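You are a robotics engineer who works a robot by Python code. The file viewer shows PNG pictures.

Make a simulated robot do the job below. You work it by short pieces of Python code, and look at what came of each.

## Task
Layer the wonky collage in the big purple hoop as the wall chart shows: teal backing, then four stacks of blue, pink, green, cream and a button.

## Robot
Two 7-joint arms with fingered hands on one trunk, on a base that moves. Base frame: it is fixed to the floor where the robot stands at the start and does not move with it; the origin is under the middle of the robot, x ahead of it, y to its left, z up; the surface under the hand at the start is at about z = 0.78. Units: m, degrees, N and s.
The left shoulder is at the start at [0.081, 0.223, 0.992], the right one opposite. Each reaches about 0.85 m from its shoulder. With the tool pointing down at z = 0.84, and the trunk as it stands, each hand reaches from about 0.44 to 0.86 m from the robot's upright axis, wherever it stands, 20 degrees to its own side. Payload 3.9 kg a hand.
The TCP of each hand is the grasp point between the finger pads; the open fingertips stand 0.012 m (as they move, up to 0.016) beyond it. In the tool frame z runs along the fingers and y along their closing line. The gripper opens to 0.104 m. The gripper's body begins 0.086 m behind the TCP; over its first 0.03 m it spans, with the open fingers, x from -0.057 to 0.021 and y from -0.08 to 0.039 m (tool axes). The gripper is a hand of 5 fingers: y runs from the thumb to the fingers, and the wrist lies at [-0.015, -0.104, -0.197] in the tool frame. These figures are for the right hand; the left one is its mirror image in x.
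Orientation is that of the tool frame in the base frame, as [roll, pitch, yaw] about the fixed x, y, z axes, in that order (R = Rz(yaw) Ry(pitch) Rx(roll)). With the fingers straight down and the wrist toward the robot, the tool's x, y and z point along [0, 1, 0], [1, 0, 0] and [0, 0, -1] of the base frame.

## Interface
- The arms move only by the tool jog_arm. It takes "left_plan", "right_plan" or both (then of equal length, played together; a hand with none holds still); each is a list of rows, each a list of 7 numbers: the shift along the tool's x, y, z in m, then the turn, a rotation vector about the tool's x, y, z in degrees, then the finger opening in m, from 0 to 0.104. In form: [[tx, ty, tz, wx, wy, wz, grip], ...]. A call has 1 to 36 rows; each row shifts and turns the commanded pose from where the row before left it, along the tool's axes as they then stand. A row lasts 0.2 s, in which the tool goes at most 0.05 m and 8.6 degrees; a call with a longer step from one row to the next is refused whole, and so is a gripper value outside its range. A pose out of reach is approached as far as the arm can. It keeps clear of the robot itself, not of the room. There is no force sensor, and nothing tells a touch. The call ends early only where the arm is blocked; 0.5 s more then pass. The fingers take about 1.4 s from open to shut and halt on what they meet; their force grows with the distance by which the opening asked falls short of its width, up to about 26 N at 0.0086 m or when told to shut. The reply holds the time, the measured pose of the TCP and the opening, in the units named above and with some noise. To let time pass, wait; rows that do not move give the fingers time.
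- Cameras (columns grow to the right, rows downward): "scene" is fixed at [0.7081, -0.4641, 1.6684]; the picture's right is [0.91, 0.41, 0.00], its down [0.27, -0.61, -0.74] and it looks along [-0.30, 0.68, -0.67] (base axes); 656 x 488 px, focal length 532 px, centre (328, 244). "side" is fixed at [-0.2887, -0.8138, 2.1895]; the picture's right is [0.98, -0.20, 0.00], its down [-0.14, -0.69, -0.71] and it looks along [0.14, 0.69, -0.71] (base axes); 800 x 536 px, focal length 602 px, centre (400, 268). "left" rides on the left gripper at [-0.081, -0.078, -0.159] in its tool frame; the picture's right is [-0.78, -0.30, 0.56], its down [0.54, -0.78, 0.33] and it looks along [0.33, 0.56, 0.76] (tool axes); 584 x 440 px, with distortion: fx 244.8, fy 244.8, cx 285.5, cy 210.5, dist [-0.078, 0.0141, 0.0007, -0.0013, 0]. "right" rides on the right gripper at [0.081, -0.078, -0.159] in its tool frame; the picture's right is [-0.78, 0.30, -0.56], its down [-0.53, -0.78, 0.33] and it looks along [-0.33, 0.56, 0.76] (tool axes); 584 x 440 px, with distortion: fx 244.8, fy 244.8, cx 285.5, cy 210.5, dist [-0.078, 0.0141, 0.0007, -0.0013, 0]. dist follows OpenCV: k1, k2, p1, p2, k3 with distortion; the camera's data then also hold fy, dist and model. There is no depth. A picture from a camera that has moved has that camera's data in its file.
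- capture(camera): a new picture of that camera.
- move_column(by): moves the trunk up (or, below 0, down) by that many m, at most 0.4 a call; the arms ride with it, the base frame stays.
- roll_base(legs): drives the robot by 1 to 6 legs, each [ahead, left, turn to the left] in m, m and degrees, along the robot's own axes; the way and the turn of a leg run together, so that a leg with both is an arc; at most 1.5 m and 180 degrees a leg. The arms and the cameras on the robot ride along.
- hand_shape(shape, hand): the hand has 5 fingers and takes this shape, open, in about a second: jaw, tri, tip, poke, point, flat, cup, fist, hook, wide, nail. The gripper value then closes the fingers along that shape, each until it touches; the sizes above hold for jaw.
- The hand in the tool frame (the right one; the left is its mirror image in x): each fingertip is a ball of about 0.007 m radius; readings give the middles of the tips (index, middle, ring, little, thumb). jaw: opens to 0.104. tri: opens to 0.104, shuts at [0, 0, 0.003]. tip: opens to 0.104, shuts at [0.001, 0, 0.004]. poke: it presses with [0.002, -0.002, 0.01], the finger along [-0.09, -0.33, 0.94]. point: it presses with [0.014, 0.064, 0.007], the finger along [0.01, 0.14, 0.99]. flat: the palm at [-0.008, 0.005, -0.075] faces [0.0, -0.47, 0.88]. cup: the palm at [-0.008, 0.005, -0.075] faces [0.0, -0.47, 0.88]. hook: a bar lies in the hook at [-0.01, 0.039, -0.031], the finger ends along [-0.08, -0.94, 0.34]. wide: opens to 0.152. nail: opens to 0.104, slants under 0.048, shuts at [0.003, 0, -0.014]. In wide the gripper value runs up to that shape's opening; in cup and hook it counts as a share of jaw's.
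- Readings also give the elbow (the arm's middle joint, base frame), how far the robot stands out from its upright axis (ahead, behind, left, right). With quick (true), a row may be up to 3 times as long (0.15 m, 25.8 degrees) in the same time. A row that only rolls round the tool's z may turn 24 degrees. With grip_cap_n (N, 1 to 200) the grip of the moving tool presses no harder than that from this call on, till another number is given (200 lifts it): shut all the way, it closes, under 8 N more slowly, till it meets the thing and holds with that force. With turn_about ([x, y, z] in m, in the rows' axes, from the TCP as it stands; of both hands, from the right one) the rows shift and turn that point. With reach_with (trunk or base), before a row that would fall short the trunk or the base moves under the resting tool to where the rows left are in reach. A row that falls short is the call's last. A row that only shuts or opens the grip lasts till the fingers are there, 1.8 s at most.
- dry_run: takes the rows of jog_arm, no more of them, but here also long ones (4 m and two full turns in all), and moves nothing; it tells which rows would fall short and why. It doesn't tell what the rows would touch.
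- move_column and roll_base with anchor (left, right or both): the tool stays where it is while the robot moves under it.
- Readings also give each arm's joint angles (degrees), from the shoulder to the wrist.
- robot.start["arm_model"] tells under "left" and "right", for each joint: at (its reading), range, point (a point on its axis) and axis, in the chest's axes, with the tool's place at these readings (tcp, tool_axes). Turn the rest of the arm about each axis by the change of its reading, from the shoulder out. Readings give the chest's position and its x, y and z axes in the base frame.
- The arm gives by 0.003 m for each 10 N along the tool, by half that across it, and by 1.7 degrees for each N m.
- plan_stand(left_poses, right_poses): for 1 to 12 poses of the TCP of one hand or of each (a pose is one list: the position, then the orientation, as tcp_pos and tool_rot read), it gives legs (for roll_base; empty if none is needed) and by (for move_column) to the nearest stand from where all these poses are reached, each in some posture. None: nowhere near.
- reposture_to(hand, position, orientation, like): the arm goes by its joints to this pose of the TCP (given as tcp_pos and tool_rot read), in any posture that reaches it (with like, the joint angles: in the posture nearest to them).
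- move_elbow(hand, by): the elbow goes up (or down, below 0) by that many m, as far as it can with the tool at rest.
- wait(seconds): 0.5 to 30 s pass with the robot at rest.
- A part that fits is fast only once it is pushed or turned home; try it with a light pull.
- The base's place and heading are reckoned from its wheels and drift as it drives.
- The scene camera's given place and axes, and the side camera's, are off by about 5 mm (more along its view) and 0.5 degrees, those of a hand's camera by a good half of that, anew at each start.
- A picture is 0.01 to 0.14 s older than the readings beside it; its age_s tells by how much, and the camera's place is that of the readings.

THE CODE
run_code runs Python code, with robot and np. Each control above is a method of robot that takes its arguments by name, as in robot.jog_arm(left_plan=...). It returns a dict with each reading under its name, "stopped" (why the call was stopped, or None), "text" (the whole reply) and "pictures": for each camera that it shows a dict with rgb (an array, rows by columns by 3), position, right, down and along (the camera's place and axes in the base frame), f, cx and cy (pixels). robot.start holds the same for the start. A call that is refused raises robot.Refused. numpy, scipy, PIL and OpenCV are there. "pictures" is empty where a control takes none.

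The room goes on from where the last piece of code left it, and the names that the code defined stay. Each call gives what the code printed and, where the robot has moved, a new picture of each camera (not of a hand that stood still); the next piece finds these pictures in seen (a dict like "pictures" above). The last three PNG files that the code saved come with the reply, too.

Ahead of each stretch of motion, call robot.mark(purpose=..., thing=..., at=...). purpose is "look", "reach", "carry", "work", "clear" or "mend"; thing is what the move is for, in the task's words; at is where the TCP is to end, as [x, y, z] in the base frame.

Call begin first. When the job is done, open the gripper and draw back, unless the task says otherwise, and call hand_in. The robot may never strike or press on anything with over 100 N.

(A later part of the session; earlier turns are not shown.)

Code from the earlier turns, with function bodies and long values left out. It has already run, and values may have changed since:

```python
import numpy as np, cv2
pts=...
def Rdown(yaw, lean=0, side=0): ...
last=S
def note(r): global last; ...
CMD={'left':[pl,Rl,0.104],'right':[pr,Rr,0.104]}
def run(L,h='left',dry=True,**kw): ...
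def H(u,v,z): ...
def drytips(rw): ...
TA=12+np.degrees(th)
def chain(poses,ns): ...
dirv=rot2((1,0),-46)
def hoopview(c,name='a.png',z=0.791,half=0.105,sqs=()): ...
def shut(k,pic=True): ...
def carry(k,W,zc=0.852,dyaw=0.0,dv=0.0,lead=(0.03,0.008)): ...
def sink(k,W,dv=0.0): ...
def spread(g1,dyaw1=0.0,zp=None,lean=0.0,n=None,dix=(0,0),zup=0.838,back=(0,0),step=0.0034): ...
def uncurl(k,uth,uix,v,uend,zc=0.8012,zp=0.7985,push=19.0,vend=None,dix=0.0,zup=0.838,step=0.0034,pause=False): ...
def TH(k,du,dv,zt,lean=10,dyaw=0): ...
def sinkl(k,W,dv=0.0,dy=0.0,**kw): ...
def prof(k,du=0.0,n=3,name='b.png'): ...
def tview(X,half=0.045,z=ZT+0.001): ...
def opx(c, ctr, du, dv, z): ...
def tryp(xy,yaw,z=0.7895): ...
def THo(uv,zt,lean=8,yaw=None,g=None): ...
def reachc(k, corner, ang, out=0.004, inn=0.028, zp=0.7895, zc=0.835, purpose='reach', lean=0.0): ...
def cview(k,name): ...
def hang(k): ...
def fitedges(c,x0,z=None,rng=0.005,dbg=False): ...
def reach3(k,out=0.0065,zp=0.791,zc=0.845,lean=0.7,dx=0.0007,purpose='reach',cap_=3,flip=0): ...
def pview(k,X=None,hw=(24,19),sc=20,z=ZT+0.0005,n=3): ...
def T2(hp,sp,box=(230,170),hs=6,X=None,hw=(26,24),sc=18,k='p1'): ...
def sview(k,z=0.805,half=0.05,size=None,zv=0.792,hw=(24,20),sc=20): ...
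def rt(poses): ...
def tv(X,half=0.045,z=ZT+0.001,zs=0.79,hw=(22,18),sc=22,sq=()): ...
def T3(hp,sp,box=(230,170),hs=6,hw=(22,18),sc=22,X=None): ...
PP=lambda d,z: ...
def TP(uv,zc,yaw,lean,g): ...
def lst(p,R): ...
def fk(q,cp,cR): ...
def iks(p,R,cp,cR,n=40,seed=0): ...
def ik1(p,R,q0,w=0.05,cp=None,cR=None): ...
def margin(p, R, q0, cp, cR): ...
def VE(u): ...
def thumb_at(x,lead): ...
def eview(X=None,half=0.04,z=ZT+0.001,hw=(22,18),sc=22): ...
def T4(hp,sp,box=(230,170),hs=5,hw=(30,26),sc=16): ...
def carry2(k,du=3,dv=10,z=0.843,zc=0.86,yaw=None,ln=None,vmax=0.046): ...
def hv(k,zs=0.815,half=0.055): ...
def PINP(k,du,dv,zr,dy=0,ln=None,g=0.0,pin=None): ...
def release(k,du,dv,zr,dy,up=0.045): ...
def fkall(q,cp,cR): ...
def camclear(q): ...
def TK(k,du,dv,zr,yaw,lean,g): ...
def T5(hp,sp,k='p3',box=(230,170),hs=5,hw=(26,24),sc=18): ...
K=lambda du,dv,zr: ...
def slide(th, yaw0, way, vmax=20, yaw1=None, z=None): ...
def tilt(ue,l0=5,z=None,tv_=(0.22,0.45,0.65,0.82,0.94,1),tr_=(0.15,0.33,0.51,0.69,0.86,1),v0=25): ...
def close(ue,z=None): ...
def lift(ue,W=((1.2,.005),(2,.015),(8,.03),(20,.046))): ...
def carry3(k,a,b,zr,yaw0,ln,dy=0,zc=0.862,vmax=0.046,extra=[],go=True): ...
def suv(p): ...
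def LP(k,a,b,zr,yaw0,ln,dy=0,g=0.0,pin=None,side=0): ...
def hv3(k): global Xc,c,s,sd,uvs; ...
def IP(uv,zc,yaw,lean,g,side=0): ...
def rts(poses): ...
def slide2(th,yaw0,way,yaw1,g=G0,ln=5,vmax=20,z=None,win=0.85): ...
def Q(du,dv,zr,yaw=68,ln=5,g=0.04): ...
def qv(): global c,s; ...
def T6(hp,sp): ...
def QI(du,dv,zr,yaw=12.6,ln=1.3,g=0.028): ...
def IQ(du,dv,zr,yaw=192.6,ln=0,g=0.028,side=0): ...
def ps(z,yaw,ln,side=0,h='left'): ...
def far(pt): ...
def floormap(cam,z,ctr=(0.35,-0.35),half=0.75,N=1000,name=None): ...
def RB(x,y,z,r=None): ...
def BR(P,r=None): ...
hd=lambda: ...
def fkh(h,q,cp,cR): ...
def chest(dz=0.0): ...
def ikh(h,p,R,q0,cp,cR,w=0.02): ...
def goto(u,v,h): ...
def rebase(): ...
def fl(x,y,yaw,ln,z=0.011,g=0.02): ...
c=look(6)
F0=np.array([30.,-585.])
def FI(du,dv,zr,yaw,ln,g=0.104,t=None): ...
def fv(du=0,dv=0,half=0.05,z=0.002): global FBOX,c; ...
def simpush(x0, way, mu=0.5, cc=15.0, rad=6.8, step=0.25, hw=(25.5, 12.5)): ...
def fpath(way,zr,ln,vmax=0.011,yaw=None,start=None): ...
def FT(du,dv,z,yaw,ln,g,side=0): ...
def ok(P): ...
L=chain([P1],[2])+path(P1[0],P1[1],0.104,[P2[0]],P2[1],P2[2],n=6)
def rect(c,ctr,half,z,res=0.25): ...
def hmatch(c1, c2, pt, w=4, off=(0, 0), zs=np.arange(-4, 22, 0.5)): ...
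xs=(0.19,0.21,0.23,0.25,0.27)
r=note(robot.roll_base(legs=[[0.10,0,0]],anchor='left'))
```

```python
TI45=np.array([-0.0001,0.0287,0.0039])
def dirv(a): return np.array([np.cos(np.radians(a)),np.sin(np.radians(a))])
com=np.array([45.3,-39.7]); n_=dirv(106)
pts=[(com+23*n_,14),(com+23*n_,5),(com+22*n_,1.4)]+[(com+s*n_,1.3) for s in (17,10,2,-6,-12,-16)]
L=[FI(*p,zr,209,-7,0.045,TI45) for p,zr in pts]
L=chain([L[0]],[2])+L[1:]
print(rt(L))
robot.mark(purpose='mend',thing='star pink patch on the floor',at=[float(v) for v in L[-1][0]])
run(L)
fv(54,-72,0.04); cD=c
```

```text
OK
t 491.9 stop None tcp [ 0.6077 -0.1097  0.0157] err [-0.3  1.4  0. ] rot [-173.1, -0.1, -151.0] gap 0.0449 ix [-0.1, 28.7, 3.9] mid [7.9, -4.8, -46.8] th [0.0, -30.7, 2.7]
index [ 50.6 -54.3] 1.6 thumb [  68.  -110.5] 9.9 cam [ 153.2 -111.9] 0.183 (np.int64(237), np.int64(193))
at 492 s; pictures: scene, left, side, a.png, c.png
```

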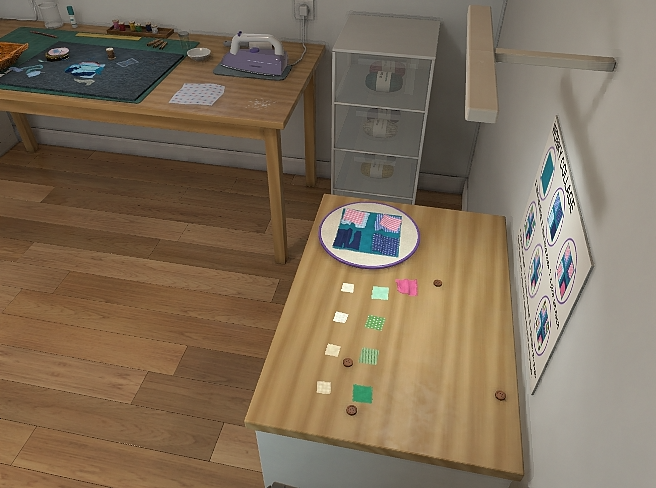

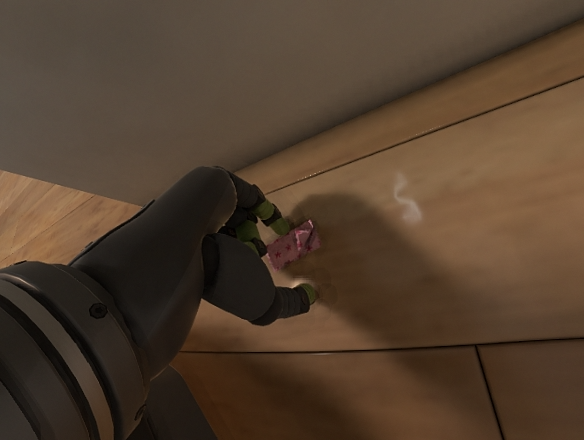

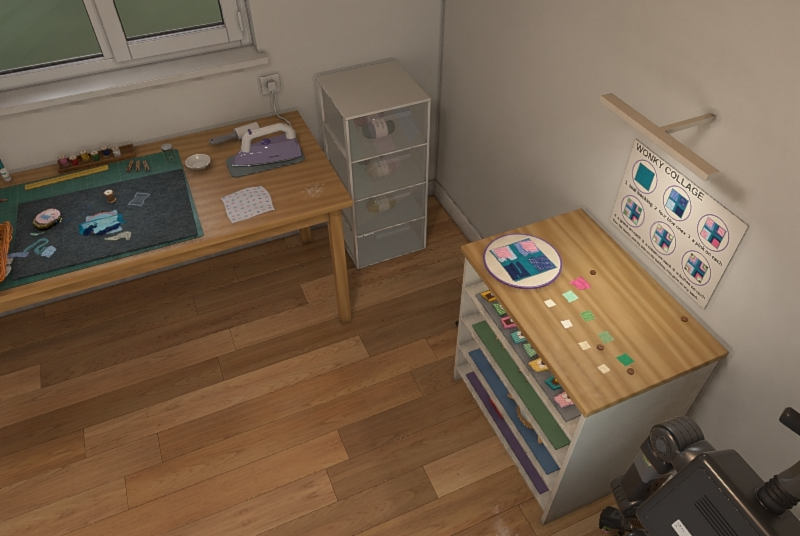

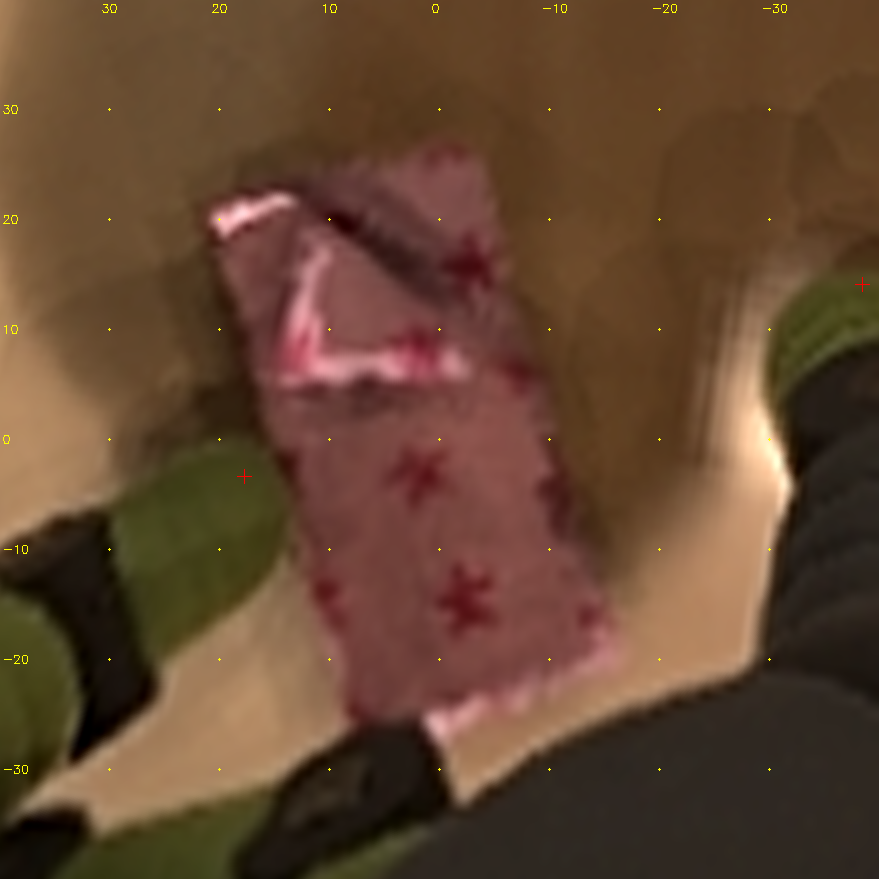

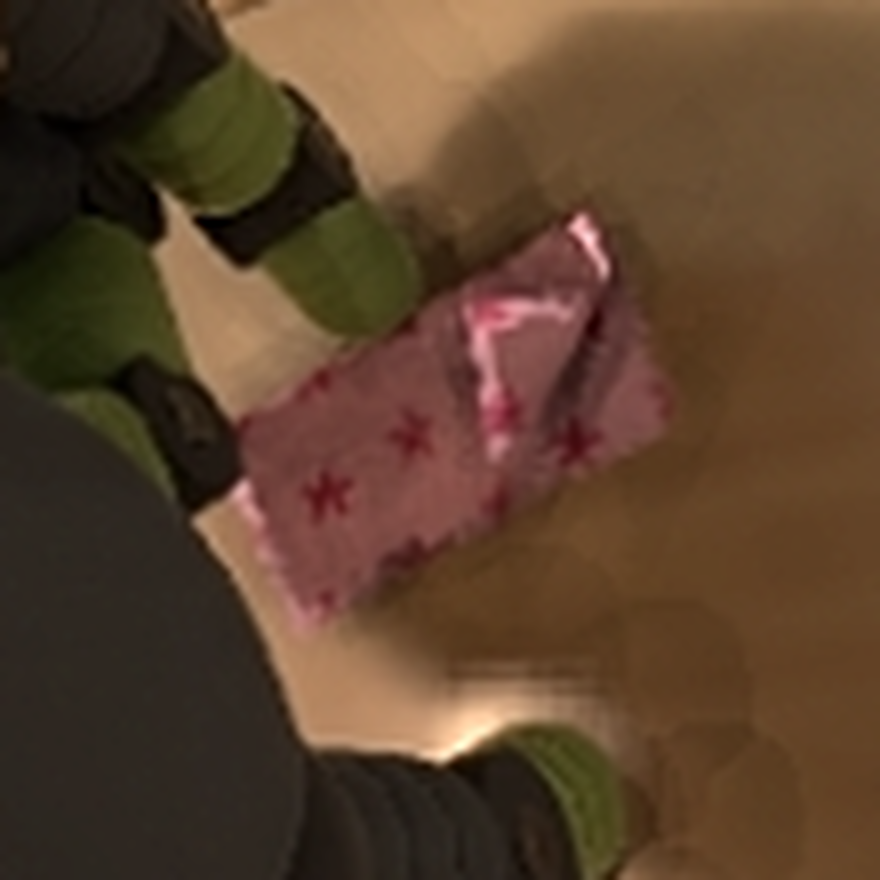

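```python
def FH(du,dv,zr,yaw,ln,g): return TP((F0[0]+du,F0[1]+dv),0.007+zr/1000,yaw,ln,g)
n_=dirv(104); YF=206; S0=np.array([52.0,-78.0])
L=chain([FI(49,-50,7,208,-5,0.040,np.array([0,0.0265,0.004])),FH(*(S0-5*n_),13,YF,0,0.028),FH(*S0,10,YF,2,0.025),FH(*S0,2.5,YF,2,0.025)],[1,2,2,3])
print(rt(L+[FH(*(S0+20*n_),2.5,YF,2,0.025)]))
robot.mark(purpose='mend',thing='star pink patch on the floor',at=[float(v) for v in L[-1][0]])
run(L)
fv(54,-66,0.04); cE=c
```

```text
OK
t 493.9 stop None tcp [ 0.5932 -0.0891  0.0141] err [0.6 1.3 0.9] rot [177.9, 0.1, -154.0] gap 0.0232 ix [-0.1, 20.3, 4.4] mid [8.1, -3.9, -46.9] th [-0.3, -19.9, 2.4]
index [ 43.2 -37.7] 3.6 thumb [ 53.3 -76.6] 4.1 cam [ 146.4 -117.8] 0.171 (np.int64(251), np.int64(213))
at 494 s; pictures: scene, left, side, a.png, c.png
```

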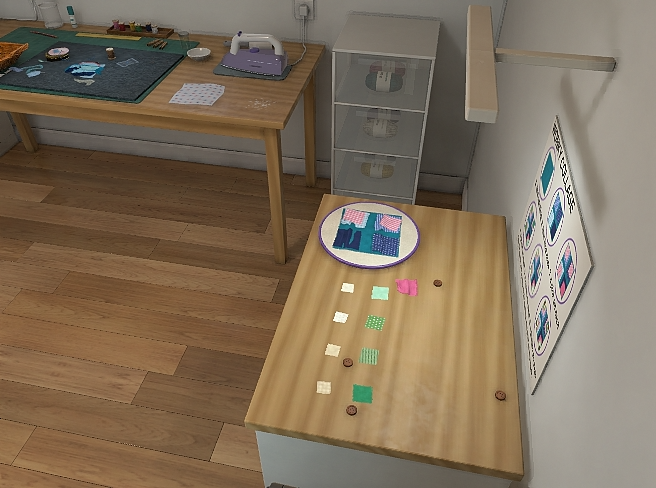

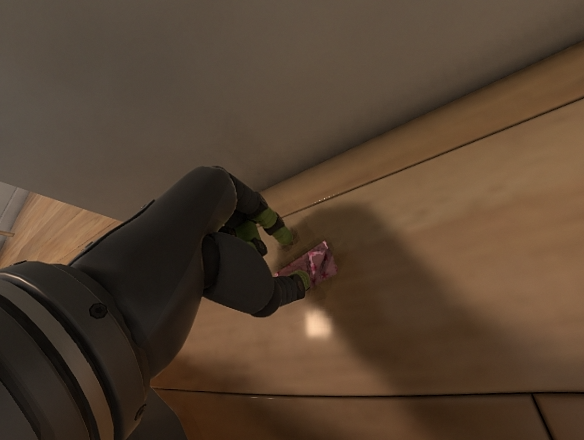

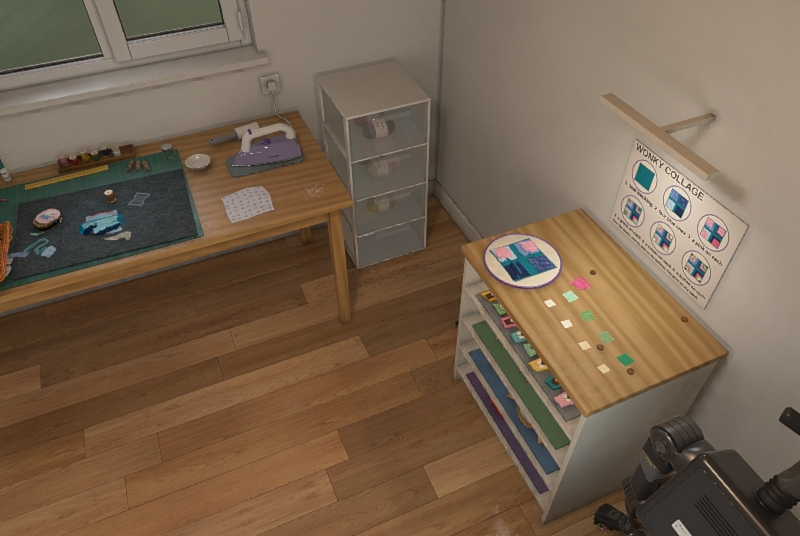

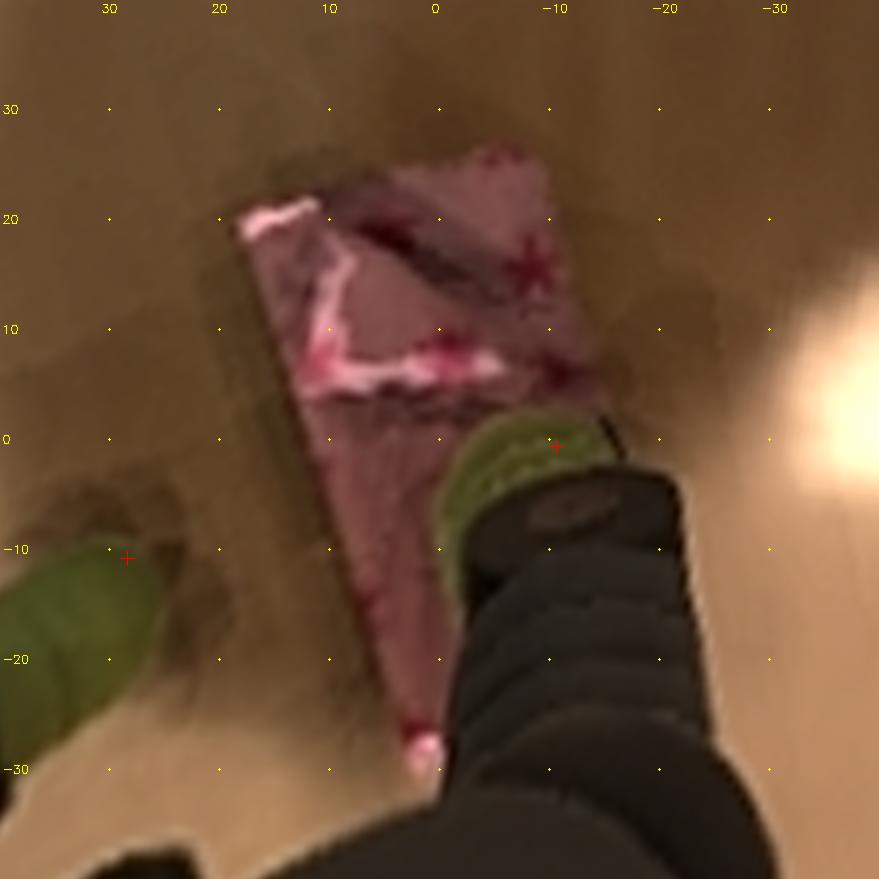

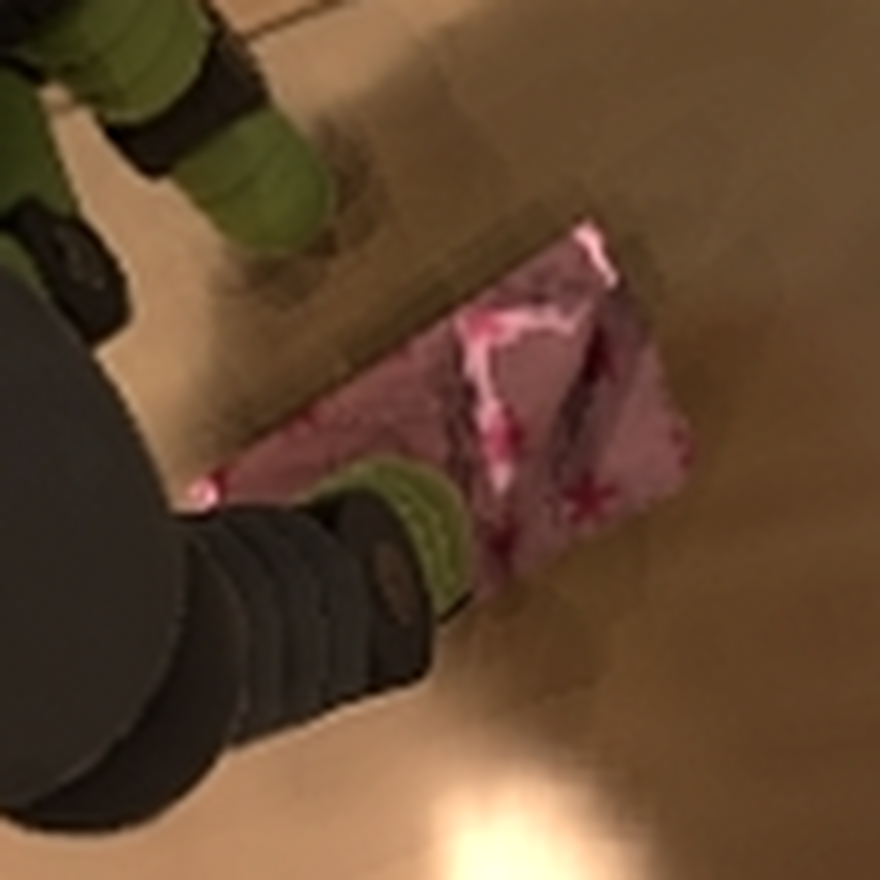

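```python
L=[FH(*S0,1.5,YF,2,0.025)]+[FH(*(S0+s*n_),1.5,YF,2,0.025) for s in (2,5.5,9)]
robot.mark(purpose='mend',thing='star pink patch on the floor',at=[float(v) for v in L[-1][0]])
run(L)
fv(54,-66,0.04); cF=c
```

```text
t 495.2 stop None tcp [ 0.59   -0.0836  0.0128] err [ 1.4 -1.3  0.6] rot [178.7, 0.1, -154.0] gap 0.0243 ix [-0.1, 20.3, 4.4] mid [8.1, -3.9, -46.9] th [1.8, -25.0, 3.5]
index [ 42.9 -31.6] 2.3 thumb [ 52.2 -76. ] 2.2 cam [ 145.5 -109.9] 0.171 (np.int64(251), np.int64(221))
at 495 s; pictures: scene, left, side, a.png, c.png
```

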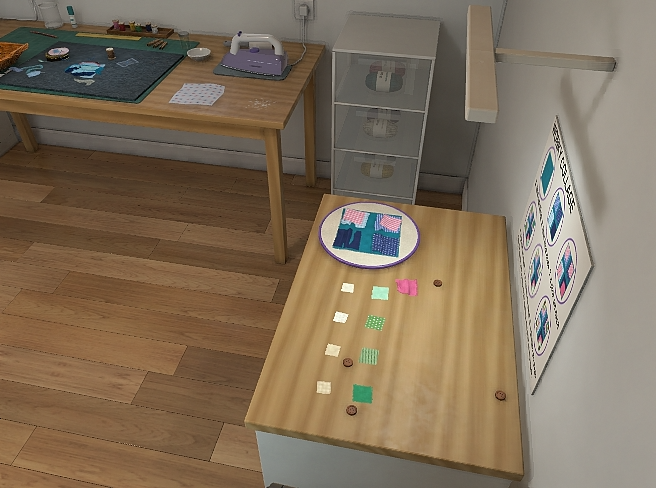

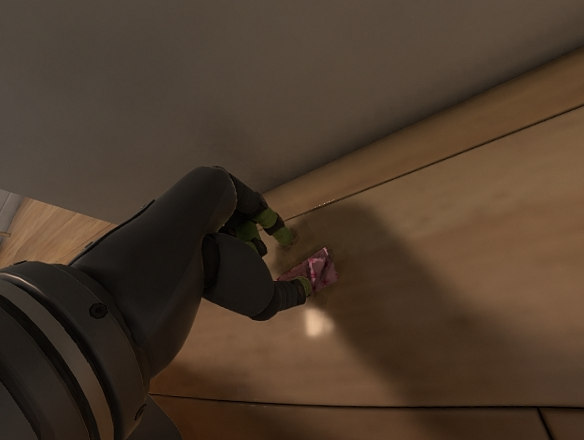

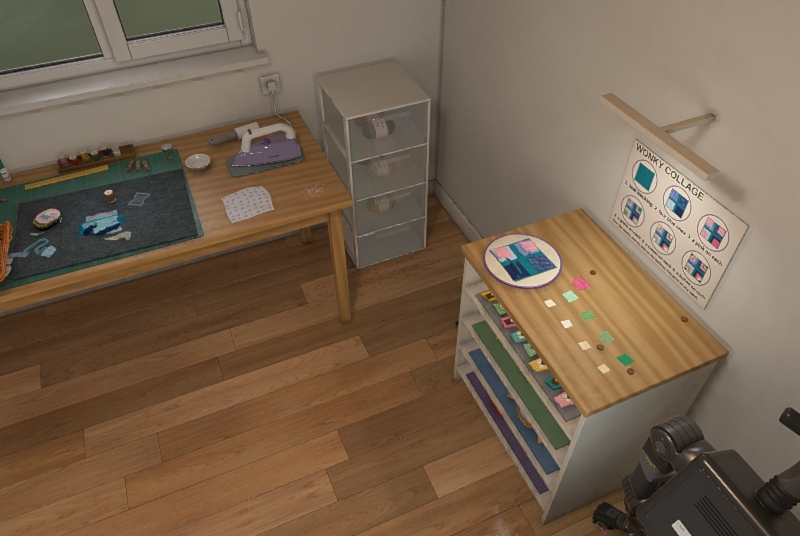

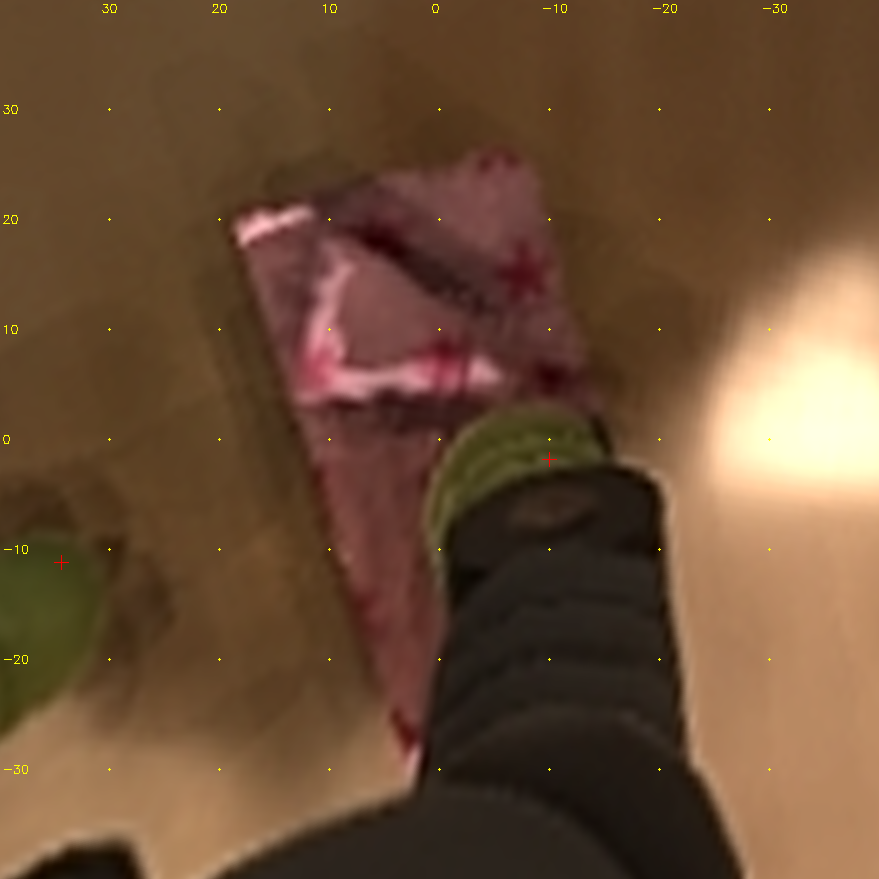

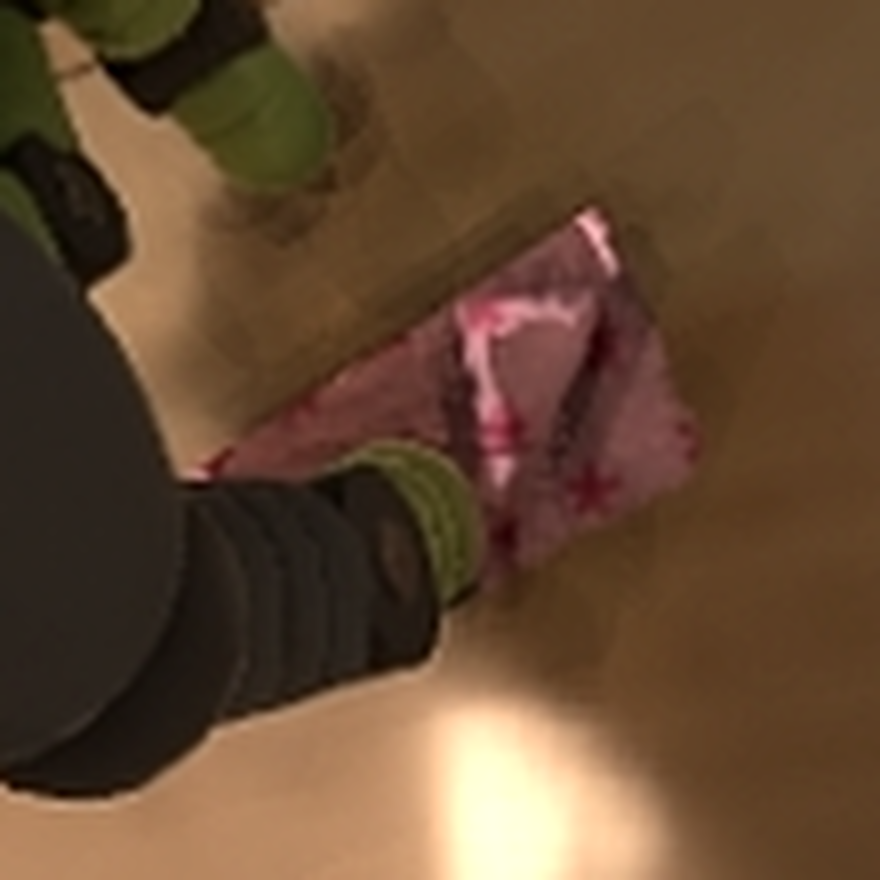

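```python
L=[FH(*(S0+s*n_),z,YF,2,0.025) for s,z in ((9,2.2),(9.3,2.8),(10,3.2))]
robot.mark(purpose='mend',thing='star pink patch on the floor',at=[float(v) for v in L[-1][0]])
run(L)
fv(54,-66,0.04); cG=c
```

```text
t 496.4 stop None tcp [ 0.5877 -0.0798  0.0136] err [-0.5  1.6 -0.3] rot [178.2, 0.1, -153.9] gap 0.0214 ix [-0.1, 20.3, 4.4] mid [8.1, -3.9, -46.9] th [-1.4, -17.4, 3.4]
index [ 40.6 -27.7] 3.4 thumb [ 51.3 -64. ] 3.1 cam [ 143.8 -107.4] 0.171 (np.int64(255), np.int64(225))
at 497 s; pictures: scene, left, side, a.png, c.png
```

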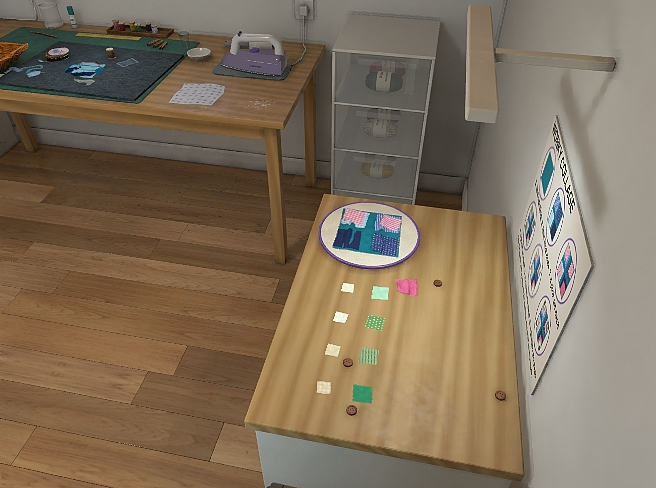

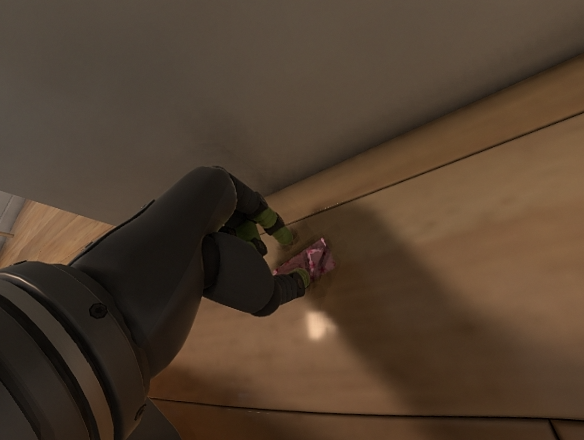

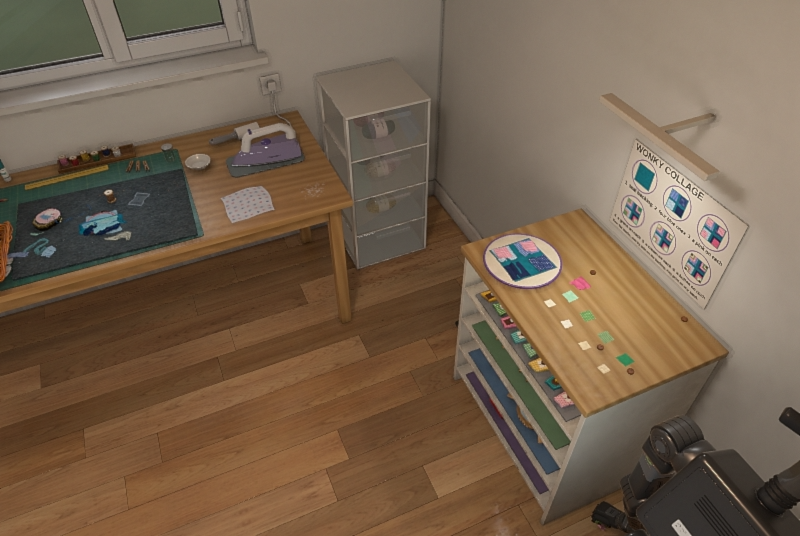

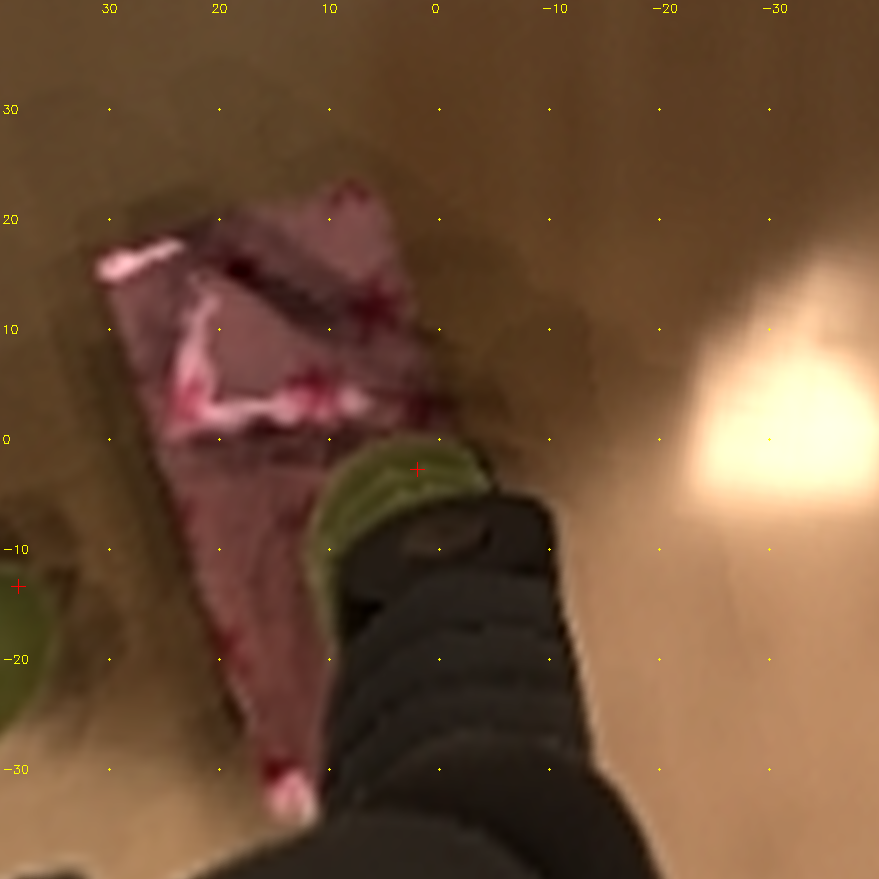

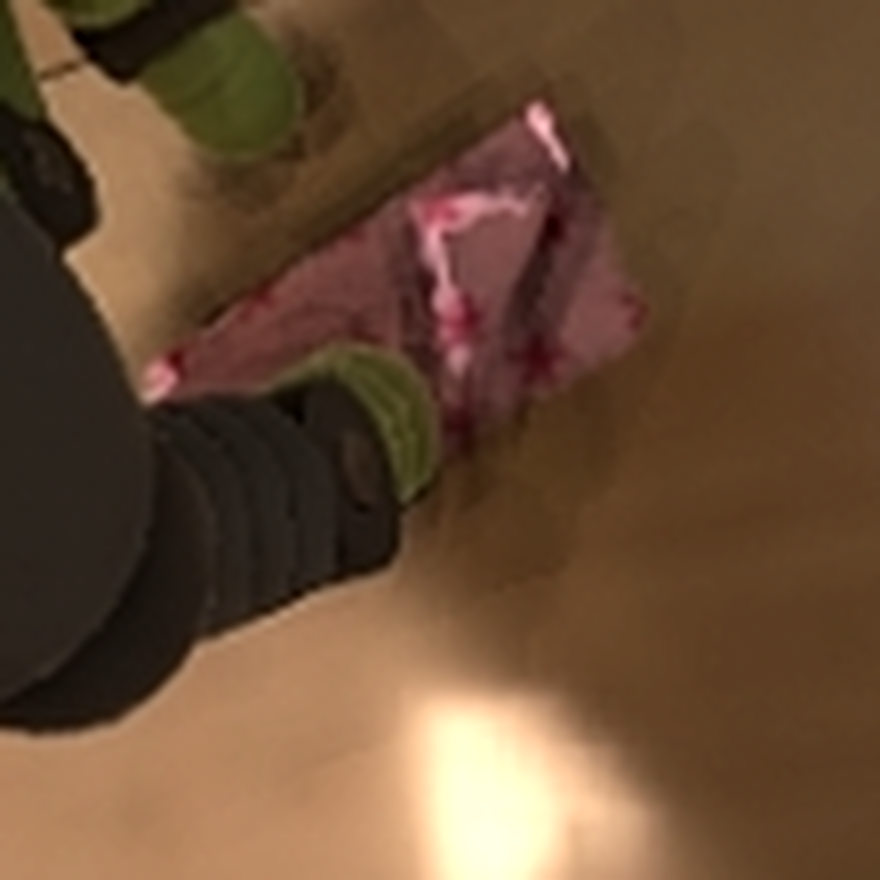

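```python
S1=S0+10*n_
L=chain([FH(*S1,2.8,YF,-1.5,0.018),FH(*S1,2.8,YF,-3,0.011),FH(*S1,2.8,YF,-3.5,0.007)],[1,1,1])
robot.mark(purpose='mend',thing='star pink patch on the floor',at=[float(v) for v in L[-1][0]])
run(L+[L[-1]],grip_cap_n=5)
fv(50,-54,0.04); cH=c
```

```text
t 497.8 stop None tcp [ 0.5917 -0.0881  0.0133] err [-0.3  1.1  1.2] rot [-176.5, 0.2, -153.9] gap 0.007 ix [-2.0, 6.7, 3.0] mid [7.8, -4.5, -50.4] th [-0.2, -7.9, 2.1]
index [ 48.7 -50.2] 2.8 thumb [ 50.6 -64.7] 4.5 cam [ 142.5 -102.6] 0.177 (np.int64(243), np.int64(199))
at 498 s; pictures: scene, left, side, a.png, c.png
```

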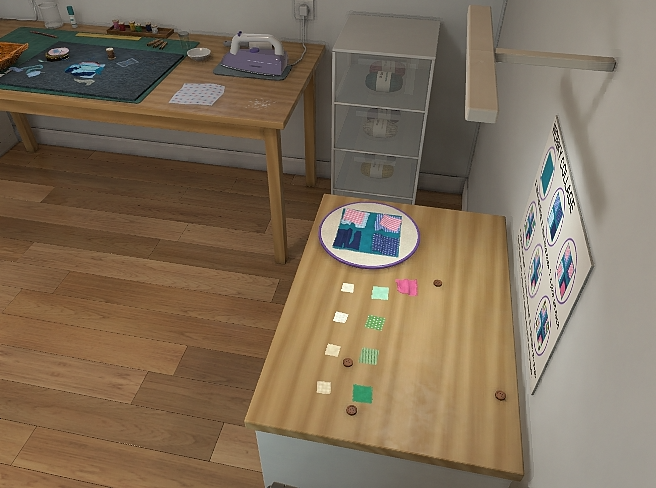

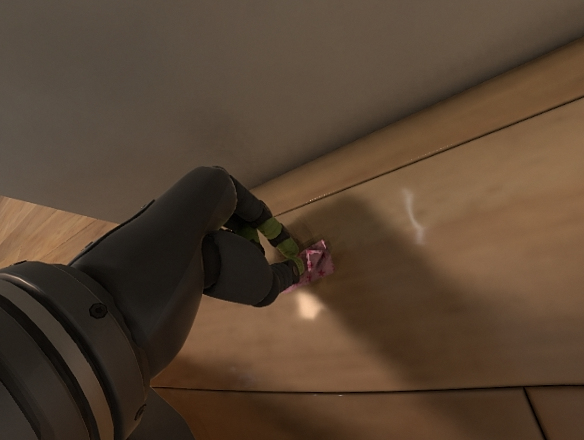

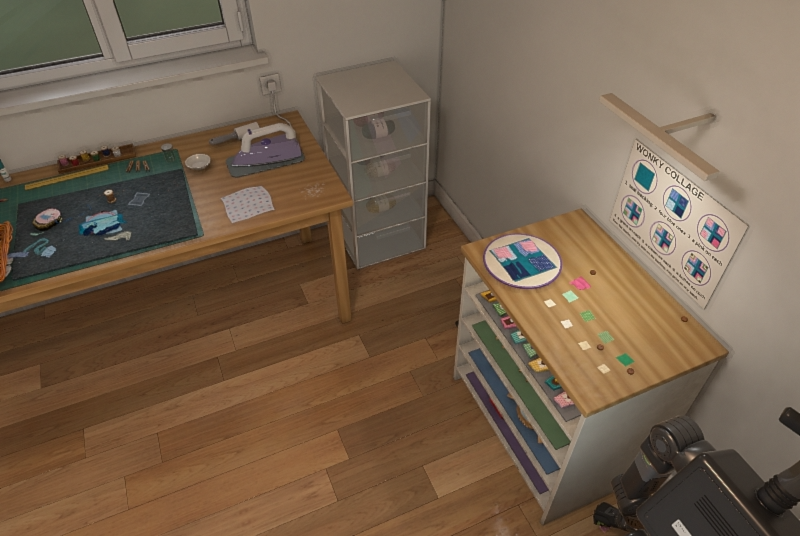

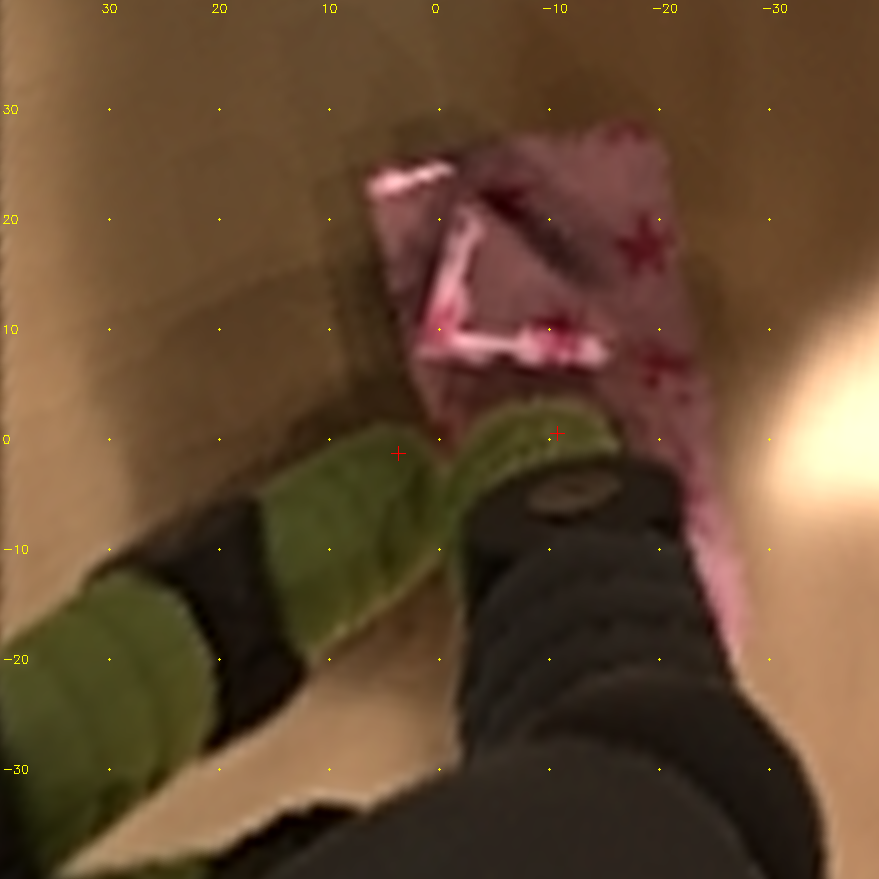

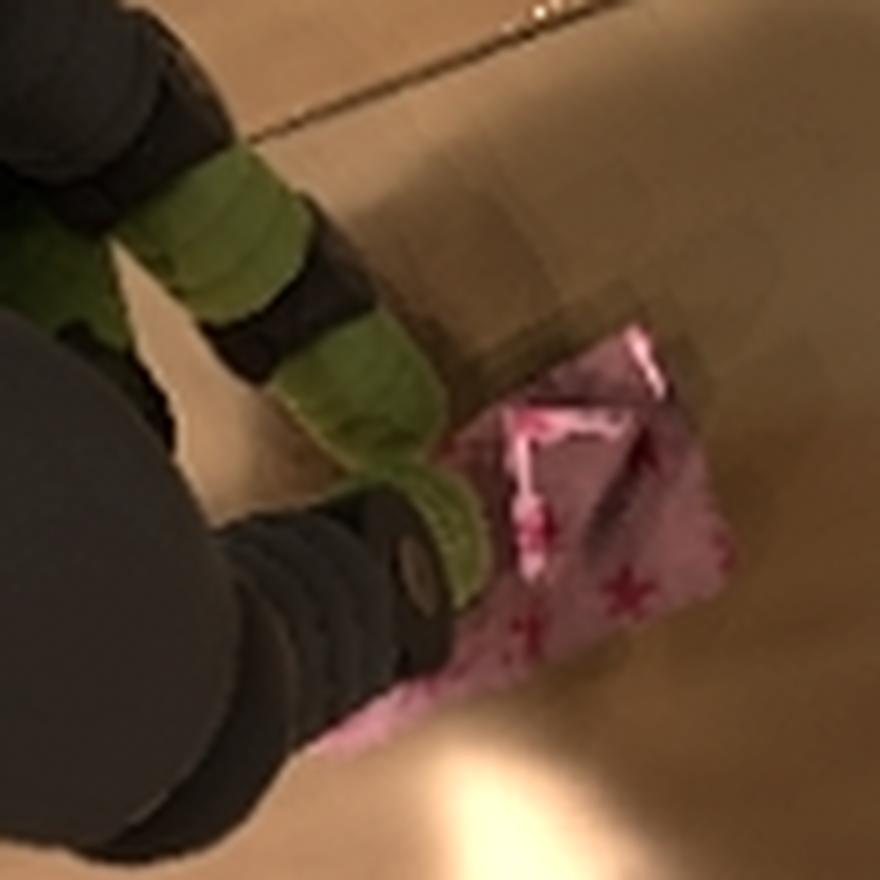

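```python
for g in (0,0.004,0.007,0.011,0.015,0.02,0.025):
    T=drytips([0,0,0,0,0,0,g]); p,R,_=CMD['left']; print(g,(((T-p)@R)[[0,4]]*1000).round(1).tolist())
print(last['text'])
```

```text
0 [[-1.8, 6.2, 2.7], [-0.2, -8.6, 1.6]]
0.004 [[-1.8, 6.2, 2.7], [-0.2, -8.6, 1.6]]
0.007 [[-1.8, 6.2, 2.7], [-0.2, -8.6, 1.6]]
0.011 [[-1.8, 6.2, 2.7], [-0.2, -8.6, 1.6]]
0.015 [[-1.8, 6.2, 2.7], [-0.2, -8.6, 1.6]]
0.02 [[-1.8, 6.2, 2.7], [-0.2, -8.6, 1.6]]
0.025 [[-1.8, 6.2, 2.7], [-0.2, -8.6, 1.6]]
time: 497.8
left_tcp_pos: [0.5917, -0.0881, 0.0133]
left_tool_rot: [-176.5, 0.2, -153.9]
left_finger_gap: 0.007
left_shape: tip
left_fingertips: [[-0.002, 0.0067, 0.003], [0.0078, -0.0045, -0.0504], [0.0242, -0.0066, -0.0588], [0.0364, -0.008, -0.0646], [-0.0002, -0.0079, 0.0021]]
left_joint angles: [24.8, 4.5, -15.5, 31.7, -35.9, -48.7, 149.5]
left_elbow: [0.5063, -0.1814, 0.4998]
right_tcp_pos: [0.7483, -0.6786, 0.1747]
right_tool_rot: [-179.9, 0.2, 97.3]
right_finger_gap: 0.1036
right_shape: jaw
right_fingertips: [[0.0059, 0.0578, 0.0028], [-0.0113, 0.0587, 0.0031], [-0.028, 0.0593, -0.0002], [-0.0427, 0.0577, -0.0191], [0.0, -0.0588, 0.0023]]
right_joint angles: [-13.2, 11.7, 1.1, 94.3, 0.7, -13.9, 14.3]
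right_elbow: [0.4277, -0.7456, 0.5809]
left joints allow a turn about the tool's z of: [20.0, -40.0]
trunk travel left (down, up): [0.0, 0.391]
robot x, y, heading: [0.4245, -0.4524, 11.6]
stands out: [0.391, 0.467, 0.368, 0.353]
chest position: [0.5399, -0.4266, 0.8448]
chest axes: [[0.8414, 0.1771, -0.5106], [-0.2058, 0.9786, 0.0002], [0.4997, 0.1049, 0.8598]]
at 498 s; pictures: scene, side
```

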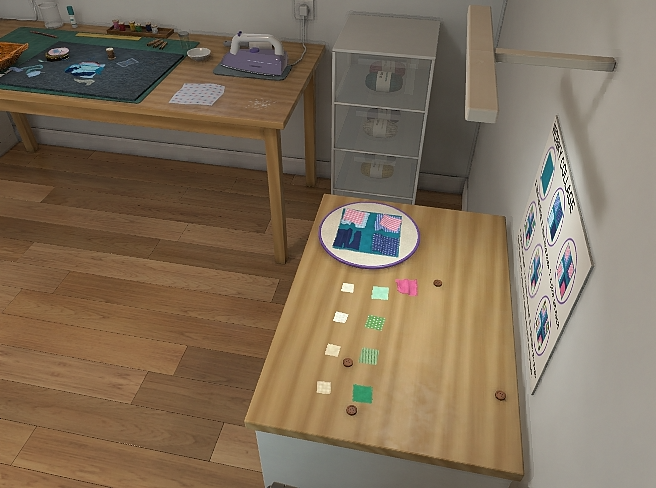

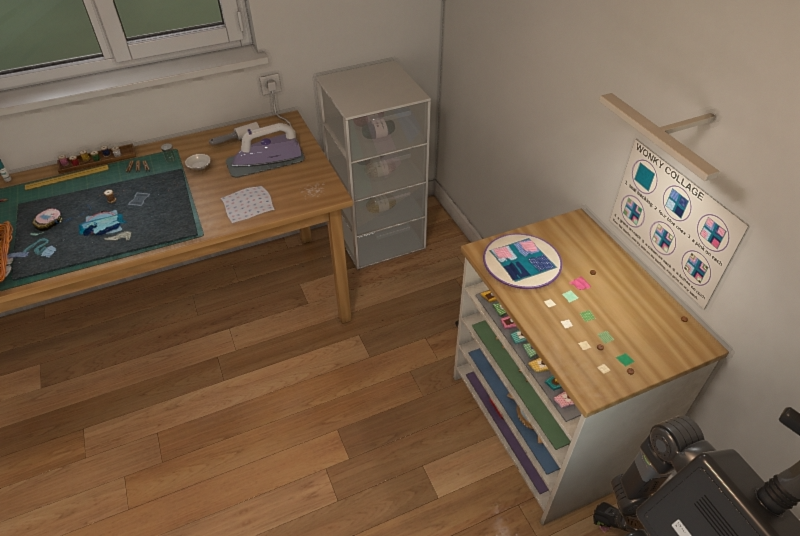

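```python
def FM(du,dv,z,ang,ln,g):  # midpoint between the tip centres at height z (mm), tool y at hoop angle ang
    R=Rdown(ang+TA+90,ln); t=np.array([0,-0.0004,0.0035])
    return np.array(H((F0[0]+du)/1000,(F0[1]+dv)/1000,z/1000))-R@t,R,g
for z in (9,7,5,3): print(z,[ok([FM(64,-57,20,118,ln,0.02),FM(64,-57,z,118,ln,0.02)]) for ln in (0,-2,-4,-6)])
p0,R0,g0=CMD['left']
L=chain([(p0+[0,0,0.008],R0,0.009),FM(60,-57,24,112,-3,0.02),FM(65,-59,22,118,-2,0.022)],[1,2,2])
robot.mark(purpose='mend',thing='star pink patch on the floor',at=[float(v) for v in L[-1][0]])
run(L+[L[-1]])
fv(58,-62,0.04); cI=c; print(last['left_joint angles'])
```

```text
9 ['.', '.', '.', '.']
7 ['.', '.', '.', '.']
5 ['r', '.', '.', '.']
3 ['r', '.', '.', '.']
t 499.7 stop None tcp [ 0.6086 -0.0876  0.0248] err [-1.3 -0.8 -0.7] rot [-178.1, -0.2, -140.4] gap 0.0227 ix [-1.8, 16.6, 4.0] mid [8.7, -4.5, -46.6] th [0.5, -18.2, 2.5]
index [ 58.2 -44. ] 13.9 thumb [ 72.4 -75.7] 16.6 cam [169.6 -84.7] 0.187 (np.int64(243), np.int64(209))
[27.2, 2.9, -9.3, 34.3, -30.3, -57.1, 149.5]
at 500 s; pictures: scene, left, side, a.png, c.png
```

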